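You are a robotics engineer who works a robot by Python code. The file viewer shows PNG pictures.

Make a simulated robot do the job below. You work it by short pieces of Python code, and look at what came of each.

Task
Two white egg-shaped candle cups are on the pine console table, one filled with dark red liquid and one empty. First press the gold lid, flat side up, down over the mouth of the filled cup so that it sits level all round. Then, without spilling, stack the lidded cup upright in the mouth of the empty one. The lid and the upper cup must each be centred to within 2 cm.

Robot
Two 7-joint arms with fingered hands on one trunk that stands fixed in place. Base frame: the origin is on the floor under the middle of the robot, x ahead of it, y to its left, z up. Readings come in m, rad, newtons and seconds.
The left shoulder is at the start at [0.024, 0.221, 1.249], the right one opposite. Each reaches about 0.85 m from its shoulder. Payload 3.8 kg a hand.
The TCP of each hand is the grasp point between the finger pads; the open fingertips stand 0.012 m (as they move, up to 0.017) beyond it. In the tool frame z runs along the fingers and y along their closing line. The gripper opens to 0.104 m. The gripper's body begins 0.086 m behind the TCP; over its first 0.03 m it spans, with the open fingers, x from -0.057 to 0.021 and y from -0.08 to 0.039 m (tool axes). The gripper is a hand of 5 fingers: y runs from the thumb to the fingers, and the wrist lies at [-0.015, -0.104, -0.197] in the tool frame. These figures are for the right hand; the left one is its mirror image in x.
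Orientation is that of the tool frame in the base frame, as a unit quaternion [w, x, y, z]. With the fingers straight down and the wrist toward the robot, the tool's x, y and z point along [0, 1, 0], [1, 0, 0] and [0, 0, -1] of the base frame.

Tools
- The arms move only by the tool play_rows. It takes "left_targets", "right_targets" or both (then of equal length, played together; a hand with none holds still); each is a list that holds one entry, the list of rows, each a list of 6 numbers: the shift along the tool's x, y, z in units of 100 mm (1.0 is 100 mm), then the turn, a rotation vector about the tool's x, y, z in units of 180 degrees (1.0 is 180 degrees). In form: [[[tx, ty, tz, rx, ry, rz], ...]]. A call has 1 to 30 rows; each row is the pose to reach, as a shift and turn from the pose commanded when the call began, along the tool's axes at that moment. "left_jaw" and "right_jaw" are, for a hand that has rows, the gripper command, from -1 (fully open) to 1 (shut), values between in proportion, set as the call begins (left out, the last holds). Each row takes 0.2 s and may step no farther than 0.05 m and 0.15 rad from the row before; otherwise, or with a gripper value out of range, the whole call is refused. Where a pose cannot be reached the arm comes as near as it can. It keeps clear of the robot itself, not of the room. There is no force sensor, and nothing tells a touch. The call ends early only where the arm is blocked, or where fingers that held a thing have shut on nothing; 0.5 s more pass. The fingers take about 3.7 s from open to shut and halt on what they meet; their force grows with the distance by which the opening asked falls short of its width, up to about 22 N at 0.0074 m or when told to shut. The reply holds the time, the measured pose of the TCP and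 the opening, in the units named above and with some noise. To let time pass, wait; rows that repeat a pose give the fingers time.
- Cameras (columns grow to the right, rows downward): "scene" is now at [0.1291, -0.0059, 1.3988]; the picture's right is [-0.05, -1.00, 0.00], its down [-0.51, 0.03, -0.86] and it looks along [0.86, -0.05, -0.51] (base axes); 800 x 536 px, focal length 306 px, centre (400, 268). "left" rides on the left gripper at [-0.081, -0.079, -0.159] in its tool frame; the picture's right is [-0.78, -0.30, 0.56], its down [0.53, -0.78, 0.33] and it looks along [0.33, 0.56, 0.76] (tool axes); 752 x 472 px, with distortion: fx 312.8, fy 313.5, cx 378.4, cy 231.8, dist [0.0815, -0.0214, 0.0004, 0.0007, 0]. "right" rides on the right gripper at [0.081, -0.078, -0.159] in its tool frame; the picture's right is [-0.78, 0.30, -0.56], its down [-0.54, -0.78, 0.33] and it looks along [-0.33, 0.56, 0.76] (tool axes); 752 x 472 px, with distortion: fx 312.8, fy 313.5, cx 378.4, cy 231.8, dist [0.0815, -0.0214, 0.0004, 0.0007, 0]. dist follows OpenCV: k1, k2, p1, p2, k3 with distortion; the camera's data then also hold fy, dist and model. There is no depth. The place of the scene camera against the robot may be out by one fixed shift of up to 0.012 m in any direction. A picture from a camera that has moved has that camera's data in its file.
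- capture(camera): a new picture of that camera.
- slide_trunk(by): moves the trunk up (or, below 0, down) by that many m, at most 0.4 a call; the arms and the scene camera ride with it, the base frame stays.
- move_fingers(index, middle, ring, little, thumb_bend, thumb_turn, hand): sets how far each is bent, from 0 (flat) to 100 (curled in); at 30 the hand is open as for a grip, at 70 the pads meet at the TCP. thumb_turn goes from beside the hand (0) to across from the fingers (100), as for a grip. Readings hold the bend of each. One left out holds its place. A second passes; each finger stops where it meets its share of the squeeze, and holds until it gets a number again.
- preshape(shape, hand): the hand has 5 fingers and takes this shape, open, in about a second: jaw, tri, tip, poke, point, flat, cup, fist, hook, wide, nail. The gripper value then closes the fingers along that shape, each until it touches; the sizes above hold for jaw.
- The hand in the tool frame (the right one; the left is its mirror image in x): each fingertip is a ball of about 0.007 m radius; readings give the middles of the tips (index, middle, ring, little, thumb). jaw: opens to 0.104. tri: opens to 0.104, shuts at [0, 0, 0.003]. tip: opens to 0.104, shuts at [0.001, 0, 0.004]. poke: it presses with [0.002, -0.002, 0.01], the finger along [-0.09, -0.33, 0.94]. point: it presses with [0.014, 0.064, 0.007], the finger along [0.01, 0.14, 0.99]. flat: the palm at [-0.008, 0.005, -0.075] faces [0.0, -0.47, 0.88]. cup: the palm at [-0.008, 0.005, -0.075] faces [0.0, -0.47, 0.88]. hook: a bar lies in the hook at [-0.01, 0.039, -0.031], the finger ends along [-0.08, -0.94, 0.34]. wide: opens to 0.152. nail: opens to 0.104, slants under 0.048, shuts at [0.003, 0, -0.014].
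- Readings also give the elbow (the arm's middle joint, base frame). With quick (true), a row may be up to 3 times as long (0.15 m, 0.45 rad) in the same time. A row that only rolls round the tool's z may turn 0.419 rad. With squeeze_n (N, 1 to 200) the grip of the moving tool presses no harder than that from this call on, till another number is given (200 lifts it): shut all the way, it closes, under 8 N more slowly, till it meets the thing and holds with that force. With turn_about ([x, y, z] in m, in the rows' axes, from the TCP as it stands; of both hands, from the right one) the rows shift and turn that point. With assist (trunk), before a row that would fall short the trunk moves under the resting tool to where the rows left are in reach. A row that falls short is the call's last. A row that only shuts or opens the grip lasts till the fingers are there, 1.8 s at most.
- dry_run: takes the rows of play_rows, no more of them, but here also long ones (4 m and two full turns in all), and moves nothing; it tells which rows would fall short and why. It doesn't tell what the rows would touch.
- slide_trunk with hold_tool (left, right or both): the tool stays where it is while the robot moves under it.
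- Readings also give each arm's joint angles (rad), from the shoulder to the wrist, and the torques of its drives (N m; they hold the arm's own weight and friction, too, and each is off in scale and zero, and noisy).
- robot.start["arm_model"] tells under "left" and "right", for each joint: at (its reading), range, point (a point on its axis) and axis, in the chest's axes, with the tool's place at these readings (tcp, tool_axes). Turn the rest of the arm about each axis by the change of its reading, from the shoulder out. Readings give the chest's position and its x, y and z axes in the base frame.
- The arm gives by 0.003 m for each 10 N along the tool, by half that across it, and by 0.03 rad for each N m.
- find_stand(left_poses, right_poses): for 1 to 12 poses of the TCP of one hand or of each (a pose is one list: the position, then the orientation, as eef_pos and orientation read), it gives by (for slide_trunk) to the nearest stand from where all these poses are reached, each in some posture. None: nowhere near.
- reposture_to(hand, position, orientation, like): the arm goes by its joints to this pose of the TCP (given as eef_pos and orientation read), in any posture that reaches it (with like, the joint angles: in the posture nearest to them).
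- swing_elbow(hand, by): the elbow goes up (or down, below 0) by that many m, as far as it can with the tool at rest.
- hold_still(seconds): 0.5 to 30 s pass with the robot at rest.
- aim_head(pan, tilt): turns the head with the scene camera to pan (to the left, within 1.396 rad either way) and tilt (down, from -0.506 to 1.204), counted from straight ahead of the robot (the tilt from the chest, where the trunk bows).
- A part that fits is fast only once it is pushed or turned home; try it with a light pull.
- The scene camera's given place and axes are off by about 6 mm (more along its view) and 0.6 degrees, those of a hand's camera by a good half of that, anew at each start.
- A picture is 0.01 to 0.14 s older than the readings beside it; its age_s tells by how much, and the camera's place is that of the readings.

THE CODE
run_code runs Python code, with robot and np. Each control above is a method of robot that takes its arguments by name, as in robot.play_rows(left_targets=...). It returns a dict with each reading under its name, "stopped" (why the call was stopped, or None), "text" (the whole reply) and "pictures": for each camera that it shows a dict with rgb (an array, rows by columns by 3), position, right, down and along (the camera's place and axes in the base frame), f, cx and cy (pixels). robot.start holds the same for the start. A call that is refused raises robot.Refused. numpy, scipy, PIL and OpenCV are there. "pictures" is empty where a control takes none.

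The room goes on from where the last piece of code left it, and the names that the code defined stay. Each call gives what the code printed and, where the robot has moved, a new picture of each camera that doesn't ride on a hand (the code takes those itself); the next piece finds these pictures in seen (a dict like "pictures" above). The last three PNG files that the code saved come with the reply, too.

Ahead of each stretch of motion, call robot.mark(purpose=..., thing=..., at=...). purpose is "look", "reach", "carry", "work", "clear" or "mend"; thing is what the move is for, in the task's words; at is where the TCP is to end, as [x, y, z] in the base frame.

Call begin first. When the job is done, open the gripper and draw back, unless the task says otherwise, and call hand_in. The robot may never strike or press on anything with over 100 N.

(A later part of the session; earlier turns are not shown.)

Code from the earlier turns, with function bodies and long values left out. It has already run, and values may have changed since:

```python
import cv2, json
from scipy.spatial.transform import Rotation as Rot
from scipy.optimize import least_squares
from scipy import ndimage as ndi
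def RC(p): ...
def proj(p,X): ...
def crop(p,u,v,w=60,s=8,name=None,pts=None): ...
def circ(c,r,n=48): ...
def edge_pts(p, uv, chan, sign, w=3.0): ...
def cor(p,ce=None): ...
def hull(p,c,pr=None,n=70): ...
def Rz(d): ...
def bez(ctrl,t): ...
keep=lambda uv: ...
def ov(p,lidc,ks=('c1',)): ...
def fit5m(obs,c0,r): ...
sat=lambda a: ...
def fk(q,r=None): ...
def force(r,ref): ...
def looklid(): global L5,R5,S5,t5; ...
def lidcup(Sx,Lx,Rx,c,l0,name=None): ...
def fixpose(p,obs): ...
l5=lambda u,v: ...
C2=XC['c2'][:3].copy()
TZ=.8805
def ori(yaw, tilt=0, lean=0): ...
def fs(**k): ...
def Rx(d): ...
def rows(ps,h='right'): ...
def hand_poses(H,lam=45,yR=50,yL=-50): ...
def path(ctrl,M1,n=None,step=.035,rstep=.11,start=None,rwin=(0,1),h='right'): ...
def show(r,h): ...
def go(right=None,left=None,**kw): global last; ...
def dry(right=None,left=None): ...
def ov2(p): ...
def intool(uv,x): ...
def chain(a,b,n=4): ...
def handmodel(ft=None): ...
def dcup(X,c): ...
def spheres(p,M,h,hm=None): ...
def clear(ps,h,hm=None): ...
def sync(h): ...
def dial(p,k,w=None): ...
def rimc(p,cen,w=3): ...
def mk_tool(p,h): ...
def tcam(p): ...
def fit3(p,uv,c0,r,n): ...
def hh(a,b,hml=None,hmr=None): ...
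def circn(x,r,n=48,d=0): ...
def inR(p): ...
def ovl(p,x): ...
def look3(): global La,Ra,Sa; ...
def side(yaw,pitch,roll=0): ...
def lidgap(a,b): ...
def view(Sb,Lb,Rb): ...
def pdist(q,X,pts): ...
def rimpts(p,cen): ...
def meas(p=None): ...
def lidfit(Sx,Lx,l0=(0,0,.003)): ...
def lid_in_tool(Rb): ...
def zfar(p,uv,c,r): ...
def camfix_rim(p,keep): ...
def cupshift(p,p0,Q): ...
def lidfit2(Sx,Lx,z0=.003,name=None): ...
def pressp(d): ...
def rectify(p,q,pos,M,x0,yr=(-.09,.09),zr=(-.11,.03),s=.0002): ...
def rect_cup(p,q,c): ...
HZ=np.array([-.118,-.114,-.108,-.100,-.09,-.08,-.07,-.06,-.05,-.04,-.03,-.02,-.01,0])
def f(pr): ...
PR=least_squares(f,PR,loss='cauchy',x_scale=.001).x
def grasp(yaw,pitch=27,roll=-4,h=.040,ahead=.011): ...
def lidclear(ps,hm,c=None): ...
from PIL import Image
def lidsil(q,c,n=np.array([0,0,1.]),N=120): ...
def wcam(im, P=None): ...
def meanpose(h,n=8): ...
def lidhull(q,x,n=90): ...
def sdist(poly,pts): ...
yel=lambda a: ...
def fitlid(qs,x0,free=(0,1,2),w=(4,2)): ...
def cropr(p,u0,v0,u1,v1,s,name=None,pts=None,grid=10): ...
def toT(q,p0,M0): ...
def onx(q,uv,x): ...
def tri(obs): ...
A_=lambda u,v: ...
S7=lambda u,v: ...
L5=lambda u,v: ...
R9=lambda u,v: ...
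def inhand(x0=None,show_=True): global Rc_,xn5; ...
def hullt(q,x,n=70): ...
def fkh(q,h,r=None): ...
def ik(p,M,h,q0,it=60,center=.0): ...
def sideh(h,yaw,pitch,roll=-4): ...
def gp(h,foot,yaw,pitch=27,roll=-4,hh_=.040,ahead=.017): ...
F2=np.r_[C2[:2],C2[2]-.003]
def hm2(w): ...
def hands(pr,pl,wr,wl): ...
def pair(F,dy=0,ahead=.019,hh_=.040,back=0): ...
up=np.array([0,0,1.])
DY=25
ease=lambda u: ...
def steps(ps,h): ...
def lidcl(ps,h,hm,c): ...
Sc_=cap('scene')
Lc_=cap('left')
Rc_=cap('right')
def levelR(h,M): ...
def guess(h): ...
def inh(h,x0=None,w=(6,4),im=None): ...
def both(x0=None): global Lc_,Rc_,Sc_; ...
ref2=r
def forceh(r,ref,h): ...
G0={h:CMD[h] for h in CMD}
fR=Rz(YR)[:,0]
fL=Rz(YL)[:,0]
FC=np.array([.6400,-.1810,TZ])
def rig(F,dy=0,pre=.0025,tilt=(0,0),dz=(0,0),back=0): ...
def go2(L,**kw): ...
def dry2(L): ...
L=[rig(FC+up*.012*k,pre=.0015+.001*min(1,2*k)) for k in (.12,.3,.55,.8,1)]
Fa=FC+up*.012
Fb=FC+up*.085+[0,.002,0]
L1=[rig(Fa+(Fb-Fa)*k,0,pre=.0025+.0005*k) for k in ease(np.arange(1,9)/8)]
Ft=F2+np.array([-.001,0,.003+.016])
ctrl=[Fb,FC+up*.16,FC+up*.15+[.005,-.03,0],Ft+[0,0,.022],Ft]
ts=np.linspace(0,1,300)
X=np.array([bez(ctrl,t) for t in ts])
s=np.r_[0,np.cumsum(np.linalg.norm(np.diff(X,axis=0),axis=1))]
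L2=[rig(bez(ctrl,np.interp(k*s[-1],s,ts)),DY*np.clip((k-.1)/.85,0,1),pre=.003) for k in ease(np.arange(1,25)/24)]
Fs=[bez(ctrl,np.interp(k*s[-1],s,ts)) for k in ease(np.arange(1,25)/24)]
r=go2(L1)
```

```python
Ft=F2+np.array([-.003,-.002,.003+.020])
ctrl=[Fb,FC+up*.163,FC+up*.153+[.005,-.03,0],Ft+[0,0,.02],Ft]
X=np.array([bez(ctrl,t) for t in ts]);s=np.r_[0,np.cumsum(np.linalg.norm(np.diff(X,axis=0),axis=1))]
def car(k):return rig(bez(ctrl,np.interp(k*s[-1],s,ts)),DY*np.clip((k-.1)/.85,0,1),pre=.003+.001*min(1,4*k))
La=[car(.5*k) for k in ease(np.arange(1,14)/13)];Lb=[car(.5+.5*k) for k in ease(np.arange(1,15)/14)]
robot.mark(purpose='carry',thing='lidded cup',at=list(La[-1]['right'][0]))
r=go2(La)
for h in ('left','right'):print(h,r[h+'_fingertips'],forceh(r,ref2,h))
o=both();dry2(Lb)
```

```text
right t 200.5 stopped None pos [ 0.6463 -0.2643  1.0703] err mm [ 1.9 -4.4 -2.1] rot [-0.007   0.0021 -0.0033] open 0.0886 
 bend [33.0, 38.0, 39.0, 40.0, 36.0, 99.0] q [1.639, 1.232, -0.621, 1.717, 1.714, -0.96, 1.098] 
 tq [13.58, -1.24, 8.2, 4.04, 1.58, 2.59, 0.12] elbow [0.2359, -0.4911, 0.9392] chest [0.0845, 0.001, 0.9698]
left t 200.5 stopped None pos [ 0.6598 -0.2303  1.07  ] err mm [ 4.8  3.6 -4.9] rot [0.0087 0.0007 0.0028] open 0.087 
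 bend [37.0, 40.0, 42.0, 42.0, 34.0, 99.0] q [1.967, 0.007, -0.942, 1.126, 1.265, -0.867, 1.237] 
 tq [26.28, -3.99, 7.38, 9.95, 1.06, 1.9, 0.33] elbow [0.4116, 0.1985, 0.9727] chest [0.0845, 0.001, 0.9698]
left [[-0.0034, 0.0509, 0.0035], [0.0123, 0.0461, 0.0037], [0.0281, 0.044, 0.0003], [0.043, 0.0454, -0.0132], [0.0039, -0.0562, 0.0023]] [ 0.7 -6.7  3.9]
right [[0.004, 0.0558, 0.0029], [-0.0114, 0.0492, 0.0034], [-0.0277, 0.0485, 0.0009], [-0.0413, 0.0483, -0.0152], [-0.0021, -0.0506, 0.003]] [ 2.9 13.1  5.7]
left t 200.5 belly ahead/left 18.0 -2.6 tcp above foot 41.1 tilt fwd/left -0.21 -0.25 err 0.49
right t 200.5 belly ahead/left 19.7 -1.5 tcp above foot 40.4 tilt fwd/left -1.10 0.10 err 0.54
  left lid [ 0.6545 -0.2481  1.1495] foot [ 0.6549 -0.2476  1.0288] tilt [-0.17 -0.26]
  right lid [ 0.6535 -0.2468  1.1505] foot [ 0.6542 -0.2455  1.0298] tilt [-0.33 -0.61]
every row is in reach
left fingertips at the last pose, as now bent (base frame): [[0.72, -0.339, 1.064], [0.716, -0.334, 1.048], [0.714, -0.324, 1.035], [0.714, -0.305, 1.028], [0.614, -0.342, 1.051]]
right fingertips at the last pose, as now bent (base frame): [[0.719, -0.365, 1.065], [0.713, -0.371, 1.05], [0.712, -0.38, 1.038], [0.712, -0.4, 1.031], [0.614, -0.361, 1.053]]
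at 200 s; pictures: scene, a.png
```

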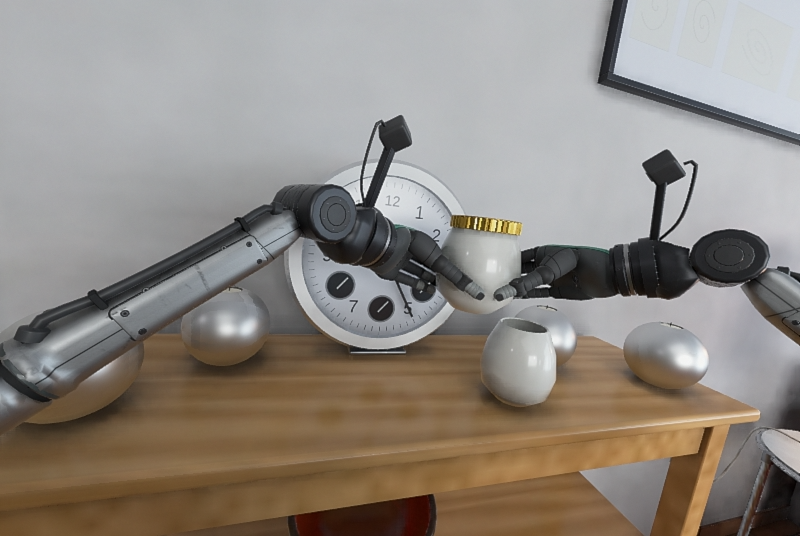

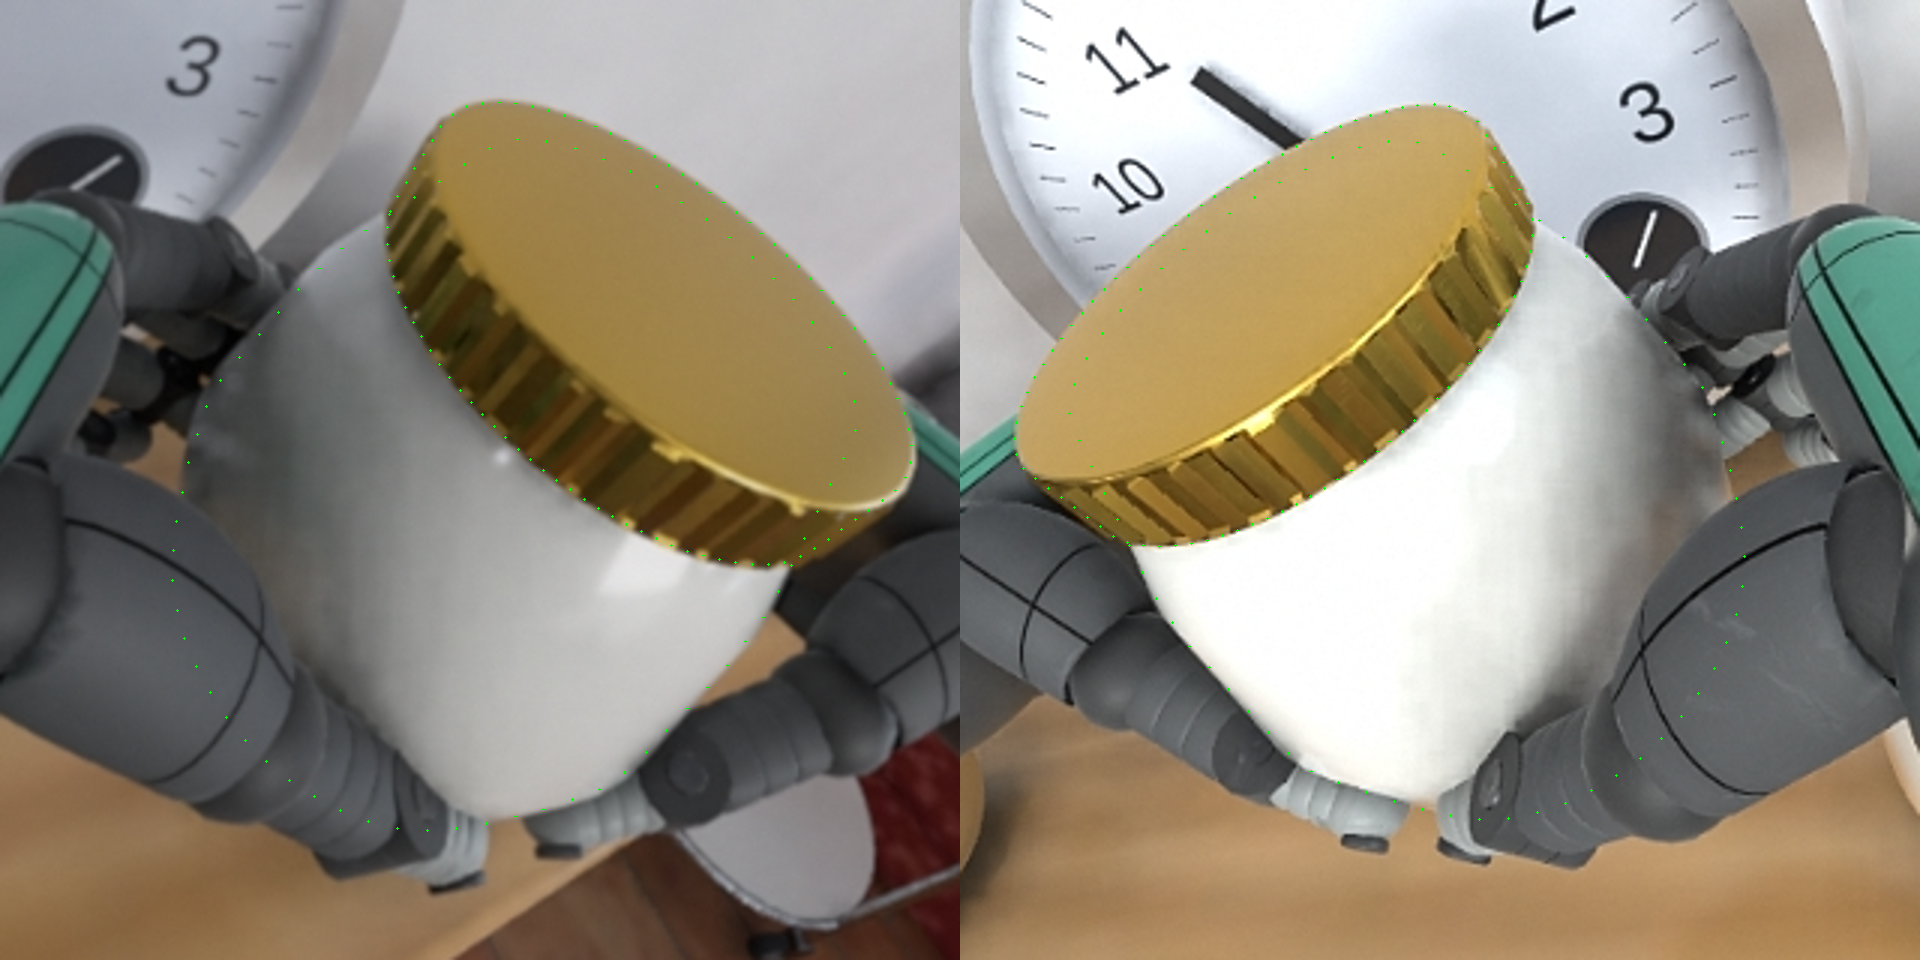

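```python
S_mid=Sc_
robot.mark(purpose='carry',thing='lidded cup',at=list(Lb[-1]['right'][0]))
r=go2(Lb)
for h in ('left','right'):print(h,r[h+'_fingertips'],forceh(r,ref2,h))
o=both()
def xw(o):
    f=(o['left'][0]+o['right'][0])/2;n=(o['left'][1]+o['right'][1])/2;return np.r_[f+n*.1207,n[:2]/n[2]]
def views(o):
    x=xw(o);q=cor(Sc_);u,v=proj(q,C2+[0,0,.01])[0]
    crop(q,u,v,110,5,'s.png',np.vstack([hull(q,C2),proj(q,circ(C2,.032)),hullt(q,x),lidhull(q,x)]))
    ims=[]
    for im in (Lc_,Rc_):
        q=wcam(im);u,v=proj(q,C2)[0];ims.append(crop(q,u,min(v,332),140,3,None,np.vstack([hull(q,C2),proj(q,circ(C2,.032)),hullt(q,x)])))
    Image.fromarray(np.hstack(ims)).save('b.png')
views(o)
```

```text
right t 203.8 stopped None pos [ 0.6643 -0.3742  1.0559] err mm [ 0.5 -7.9 -3.4] rot [ 0.0007  0.0045 -0.0081] open 0.0908 
 bend [31.0, 38.0, 39.0, 40.0, 36.0, 99.0] q [1.754, 1.065, -0.59, 1.091, 2.002, -1.323, 0.464] 
 tq [15.42, -2.11, 6.57, 8.17, 3.23, 0.52, 0.19] elbow [0.2781, -0.4676, 0.9436] chest [0.0845, -0.001, 0.9688]
left t 203.8 stopped None pos [ 0.6707 -0.3354  1.0551] err mm [ 2.5  3.1 -6.7] rot [0.0059 0.0002 0.0012] open 0.0944 
 bend [37.0, 40.0, 42.0, 42.0, 34.0, 99.0] q [2.3, -0.278, -1.492, 0.775, 1.299, -0.595, 1.761] 
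 tq [23.3, 1.44, 7.42, 2.8, -0.21, 1.84, 0.43] elbow [0.3783, 0.1125, 1.0431] chest [0.0845, -0.001, 0.9688]
left [[-0.0053, 0.0516, 0.0028], [0.0121, 0.0459, 0.0053], [0.0281, 0.044, 0.0003], [0.043, 0.0454, -0.0132], [0.002, -0.0573, 0.0021]] [ 17.1 -11.1   5. ]
right [[0.0052, 0.0583, 0.0036], [-0.0131, 0.0485, 0.0044], [-0.0277, 0.0485, 0.0009], [-0.0413, 0.0483, -0.0152], [-0.0021, -0.0506, 0.003]] [-2.1 20.   6.2]
left t 203.8 belly ahead/left 17.1 -3.9 tcp above foot 40.3 tilt fwd/left -0.17 0.05 err 0.53
right t 203.8 belly ahead/left 19.8 -1.2 tcp above foot 41.3 tilt fwd/left -0.29 0.38 err 0.58
  left lid [ 0.6683 -0.3531  1.1353] foot [ 0.6682 -0.3527  1.0146] tilt [ 0.05 -0.17]
  right lid [ 0.6672 -0.355   1.1352] foot [ 0.6675 -0.3544  1.0146] tilt [-0.15 -0.29]
at 204 s; pictures: scene, a.png, s.png, b.png
```

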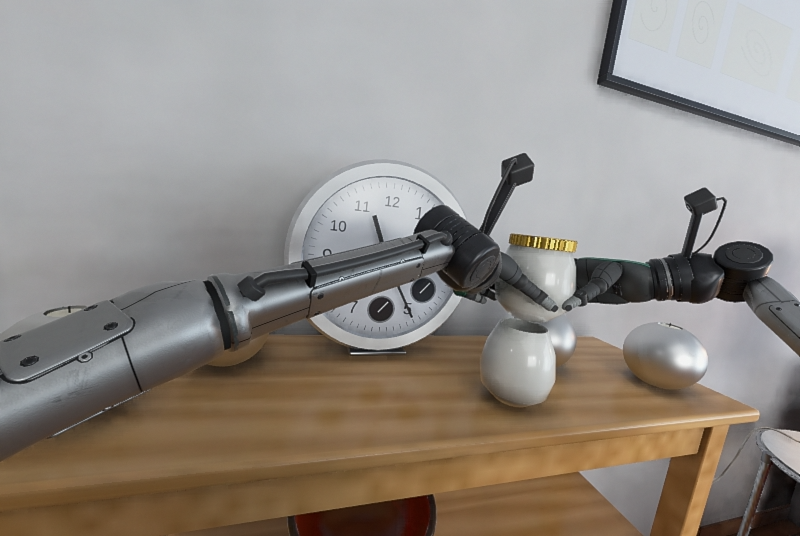

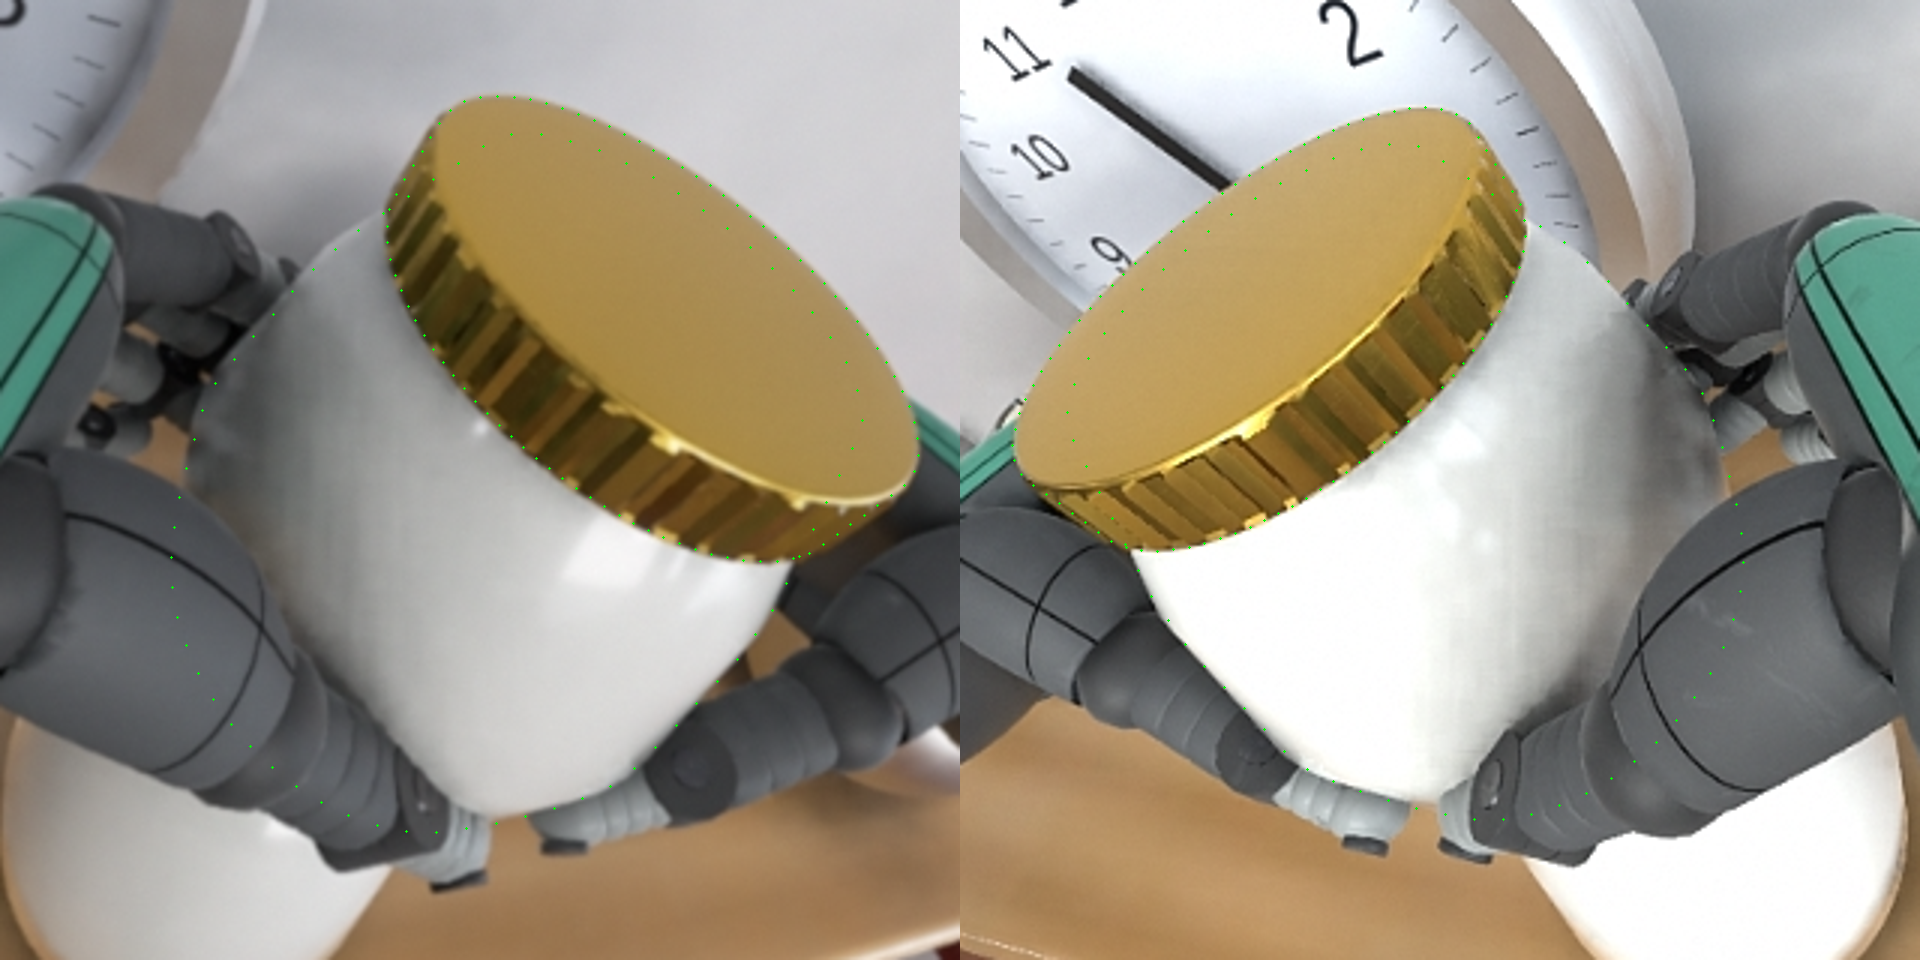

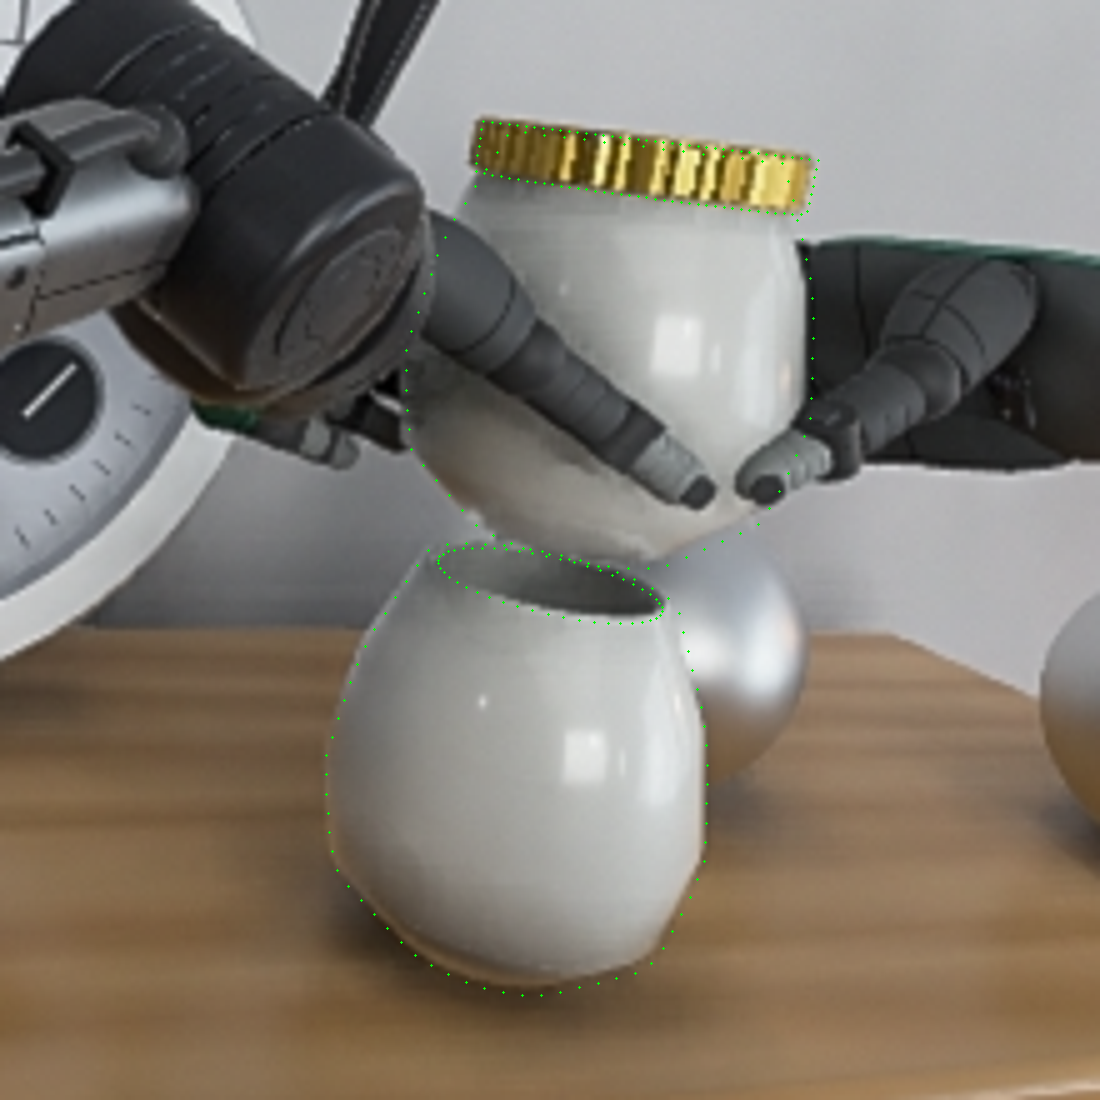

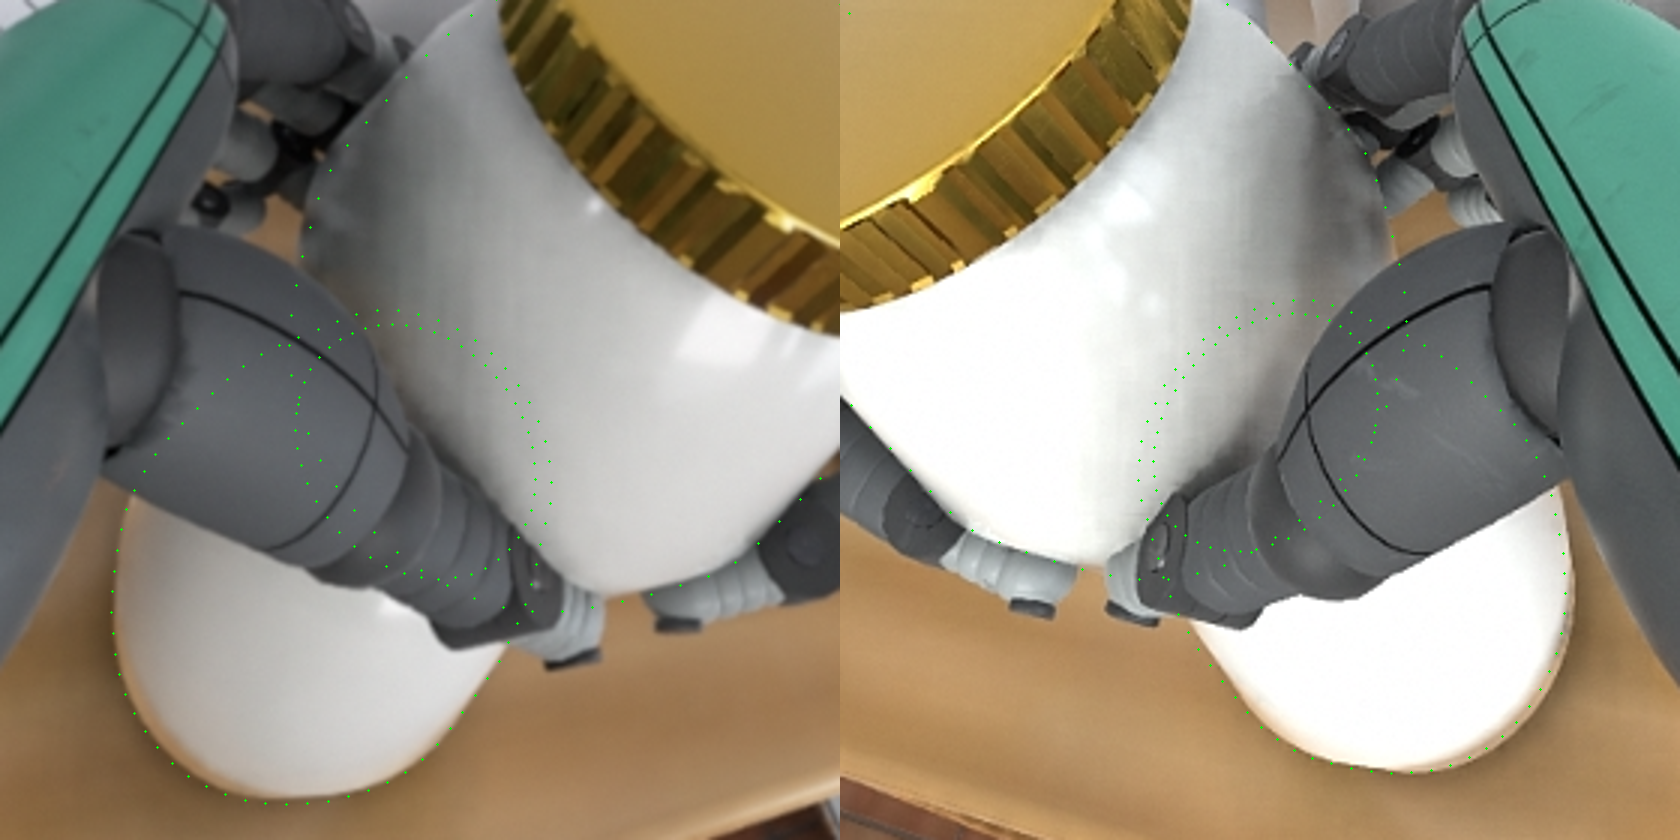

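```python
def pert(q,e):
    w=dict(q);w['position']=q['position']+e[:3];w['right'],w['down'],w['along']=RC(q)@cv2.Rodrigues(np.array(e[3:],float))[0].T;return w
wood=lambda a:(a[...,0]-a[...,2])/(a[...,0]+a[...,2]+30)
def samp(q,uv,ch):
    im=ch(q['rgb'].astype(float));return ndi.map_coordinates(im,[uv[:,1]-.5,uv[:,0]-.5],order=1,mode='nearest')
def lowedges(q,c):
    uv=hull(q,c,n=120);nn=uv-uv.mean(0);nn/=np.linalg.norm(nn,axis=1)[:,None]
    bl=lambda a:a[...,2]
    ok=(samp(q,uv+4*nn,wood)>.15)&(samp(q,uv-7*nn,bl)>90)&(samp(q,uv-7*nn,wood)<.15)&(uv[:,1]<q['rgb'].shape[0]-6)
    lg=lambda a:np.log(a.sum(-1)+10)
    return edge_pts(q,uv,lg,-1,3)[ok]
def joint(o,name='b.png'):
    x=xw(o);Q=[cor(Sc_),wcam(Lc_),wcam(Rc_)];EL=[];EC=[]
    for q in Q:
        y,_=fitlid([q],x,(0,1,2),(5,3)) if q is not Q[0] else (x+np.r_[0,.001,.002,0,0],0)
        EL.append(edge_pts(q,lidhull(q,y),yel,-1,2));EC.append(lowedges(q,C2))
    def f(z):
        res=[]
        for i,q in enumerate(Q):
            e=z[5+6*i:11+6*i];w=pert(q,e)
            res+=[(sdist(lidhull(w,z[:5],150),EL[i])-z[23+i])/.8,(sdist(hull(w,C2,n=150),EC[i])-z[26+i])/.8,e[:3]/.002,e[3:]/.005]
        return np.concatenate(res+[z[23:]/.3])
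    s_=least_squares(f,np.r_[x,np.zeros(24)],loss='soft_l1',x_scale=np.r_[np.ones(23)*.001,np.ones(6)],max_nfev=15)
    z=s_.x;n=np.r_[z[3:5],1];n/=np.linalg.norm(n);ft=z[:3]-n*.1207
    print('foot - C2 rim mm',np.round((ft-C2)*1e3,1),'tilt',np.round(np.degrees(n[:2]),2),'lid - C2',np.round((z[:3]-C2)*1e3,1),[len(e) for e in EC]);print(np.round(z[5:23].reshape(3,6)*1e3,1),np.round(z[23:],2))
    W=[pert(q,z[5+6*i:11+6*i]) for i,q in enumerate(Q)]
    u,v=proj(W[0],C2+[0,0,.005])[0]
    crop(W[0],u,v,95,6,'s.png',np.vstack([hull(W[0],C2),proj(W[0],circ(C2,.032)),hullt(W[0],z[:5]),lidhull(W[0],z[:5])]))
    Image.fromarray(np.hstack([crop(w,proj(w,C2)[0][0],332,140,3,None,np.vstack([hull(w,C2),hullt(w,z[:5])])) for w in W[1:]])).save(name)
    return ft-C2,n
d,n=joint(o)
```

```text
foot - C2 rim mm [-2.4 -2.3 14.6] tilt [-0.04 -0.22] lid - C2 [ -2.5  -2.7 135.3] [46, 57, 56]
[[-2.   1.1 -0.3  0.1  2.8 -0.8]
 [-1.2  0.1 -0.7  1.3 -1.8 -0.9]
 [ 0.1  2.  -0.8  1.9  1.3  1.1]] [-0.23 -0.03  0.07  0.12  0.17 -0.09]
at 204 s; pictures: s.png, b.png
```

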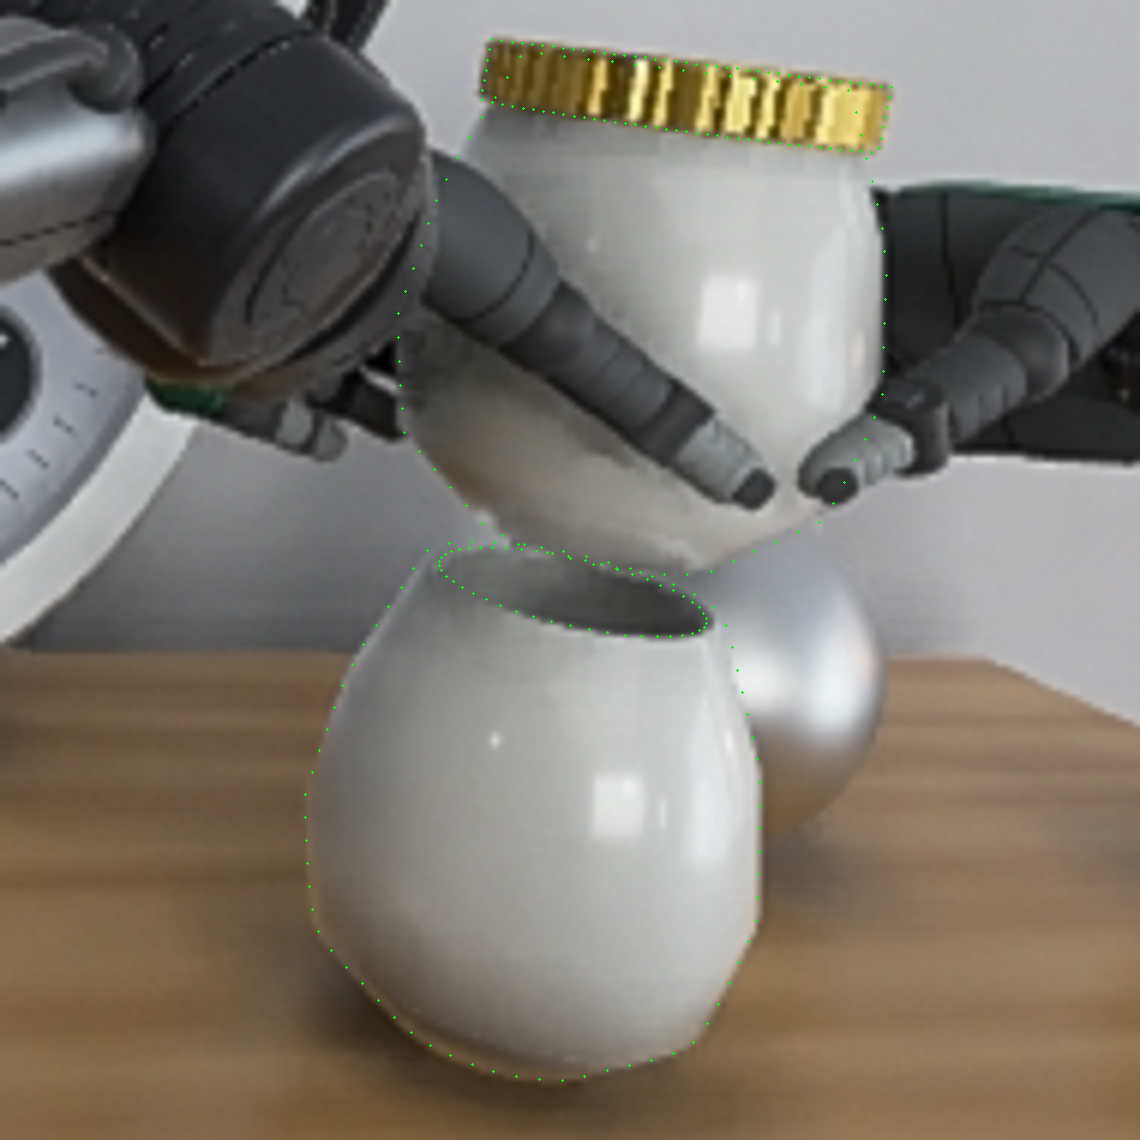

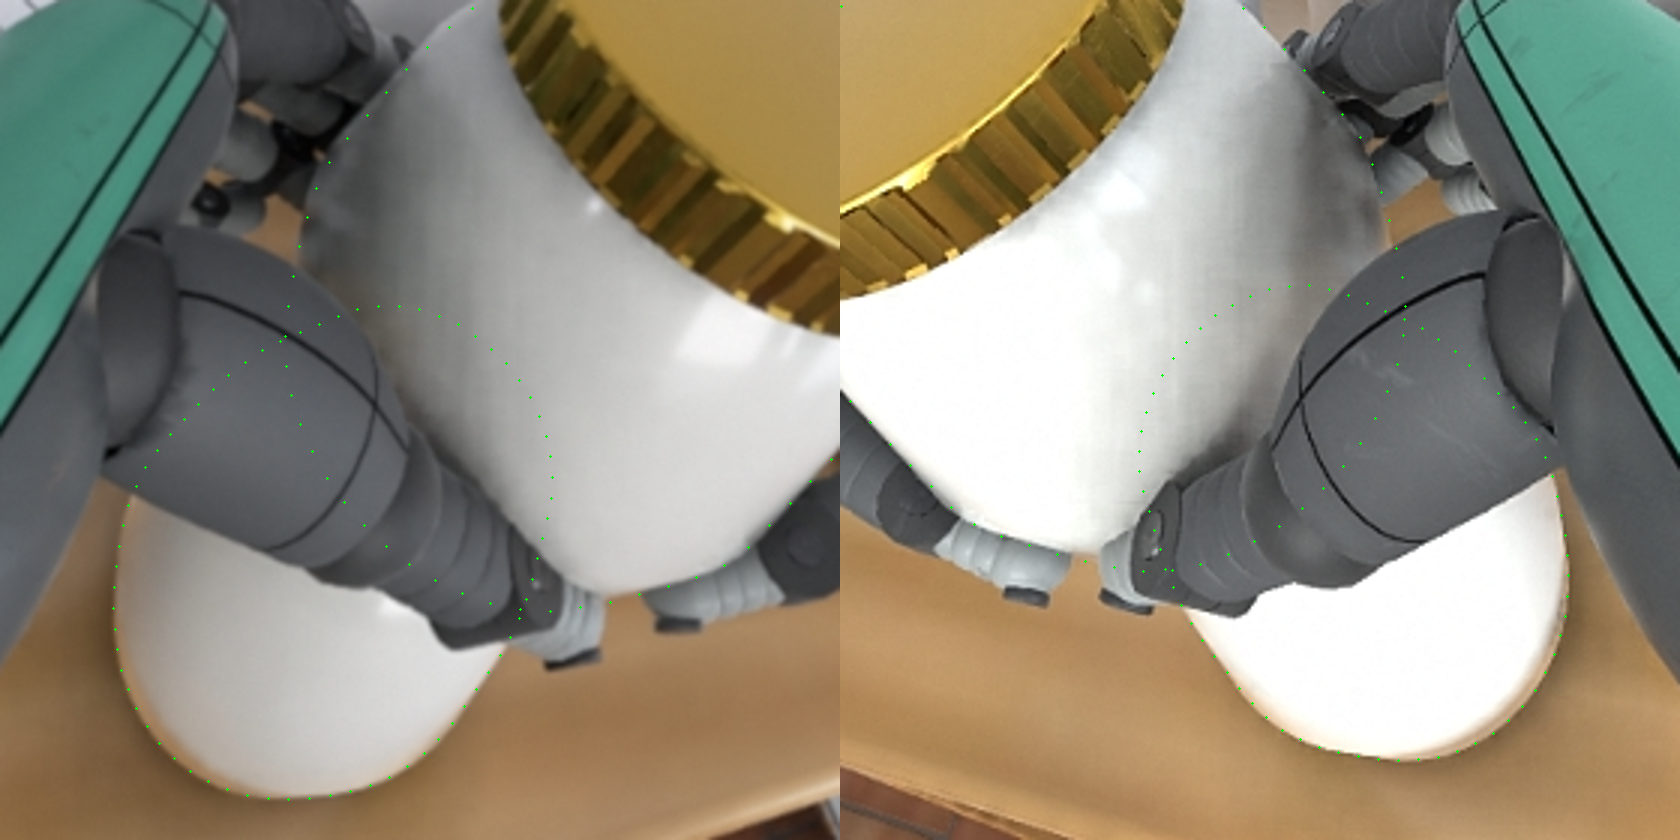

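```python
Fc=Ft+np.array([.0023,.0020,-.011])
L=[rig(Ft+(Fc-Ft)*np.array([min(1,1.5*k),min(1,1.5*k),k]),DY,pre=.004) for k in ease(np.arange(1,5)/4)]
robot.mark(purpose='carry',thing='lidded cup',at=list(L[-1]['right'][0]))
r=go2(L);refh=r
o=both();d,n=joint(o)
```

```text
right t 205.0 stopped None pos [ 0.6671 -0.3705  1.0445] err mm [ 1.  -6.2 -3.8] rot [-0.0004  0.0058 -0.0074] open 0.0906 
 bend [31.0, 38.0, 39.0, 40.0, 36.0, 99.0] q [1.717, 1.07, -0.581, 1.108, 2.014, -1.302, 0.45] 
 tq [15.25, -0.63, 6.89, 7.16, 2.9, 0.64, 0.18] elbow [0.2712, -0.4665, 0.9401] chest [0.0841, -0.0009, 0.9684]
left t 205.0 stopped None pos [ 0.673  -0.3323  1.0439] err mm [ 2.5  4.2 -6.9] rot [ 0.0091 -0.0005  0.0001] open 0.0944 
 bend [37.0, 40.0, 42.0, 42.0, 34.0, 99.0] q [2.283, -0.258, -1.504, 0.806, 1.272, -0.583, 1.785] 
 tq [23.37, 1.95, 7.91, 2.7, -0.15, 1.74, 0.35] elbow [0.3825, 0.1234, 1.038] chest [0.0841, -0.0009, 0.9684]
left t 205.0 belly ahead/left 17.8 -3.4 tcp above foot 40.4 tilt fwd/left -0.25 0.19 err 0.43
right t 205.0 belly ahead/left 19.4 -0.3 tcp above foot 40.6 tilt fwd/left -0.11 -0.11 err 0.61
  left lid [ 0.6713 -0.3507  1.124 ] foot [ 0.671  -0.3502  1.0033] tilt [ 0.14 -0.26]
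  right lid [ 0.6698 -0.3514  1.1246] foot [ 0.6689 -0.3512  1.0039] tilt [ 0.42 -0.1 ]
foot - C2 rim mm [-0.1 -0.2  3.2] tilt [ 0.3  -0.24] lid - C2 [  0.5  -0.7 123.9] [45, 54, 55]
[[-2.1  1.  -0.5 -0.1  2.1 -0.9]
 [-0.9 -0.2 -1.2 -1.9 -0.3 -0.7]
 [ 0.3  0.3 -1.6  2.6  0.6  0.2]] [-0.42 -0.   -0.03  0.15  0.2  -0.2 ]
at 205 s; pictures: scene, a.png, s.png, b.png
```

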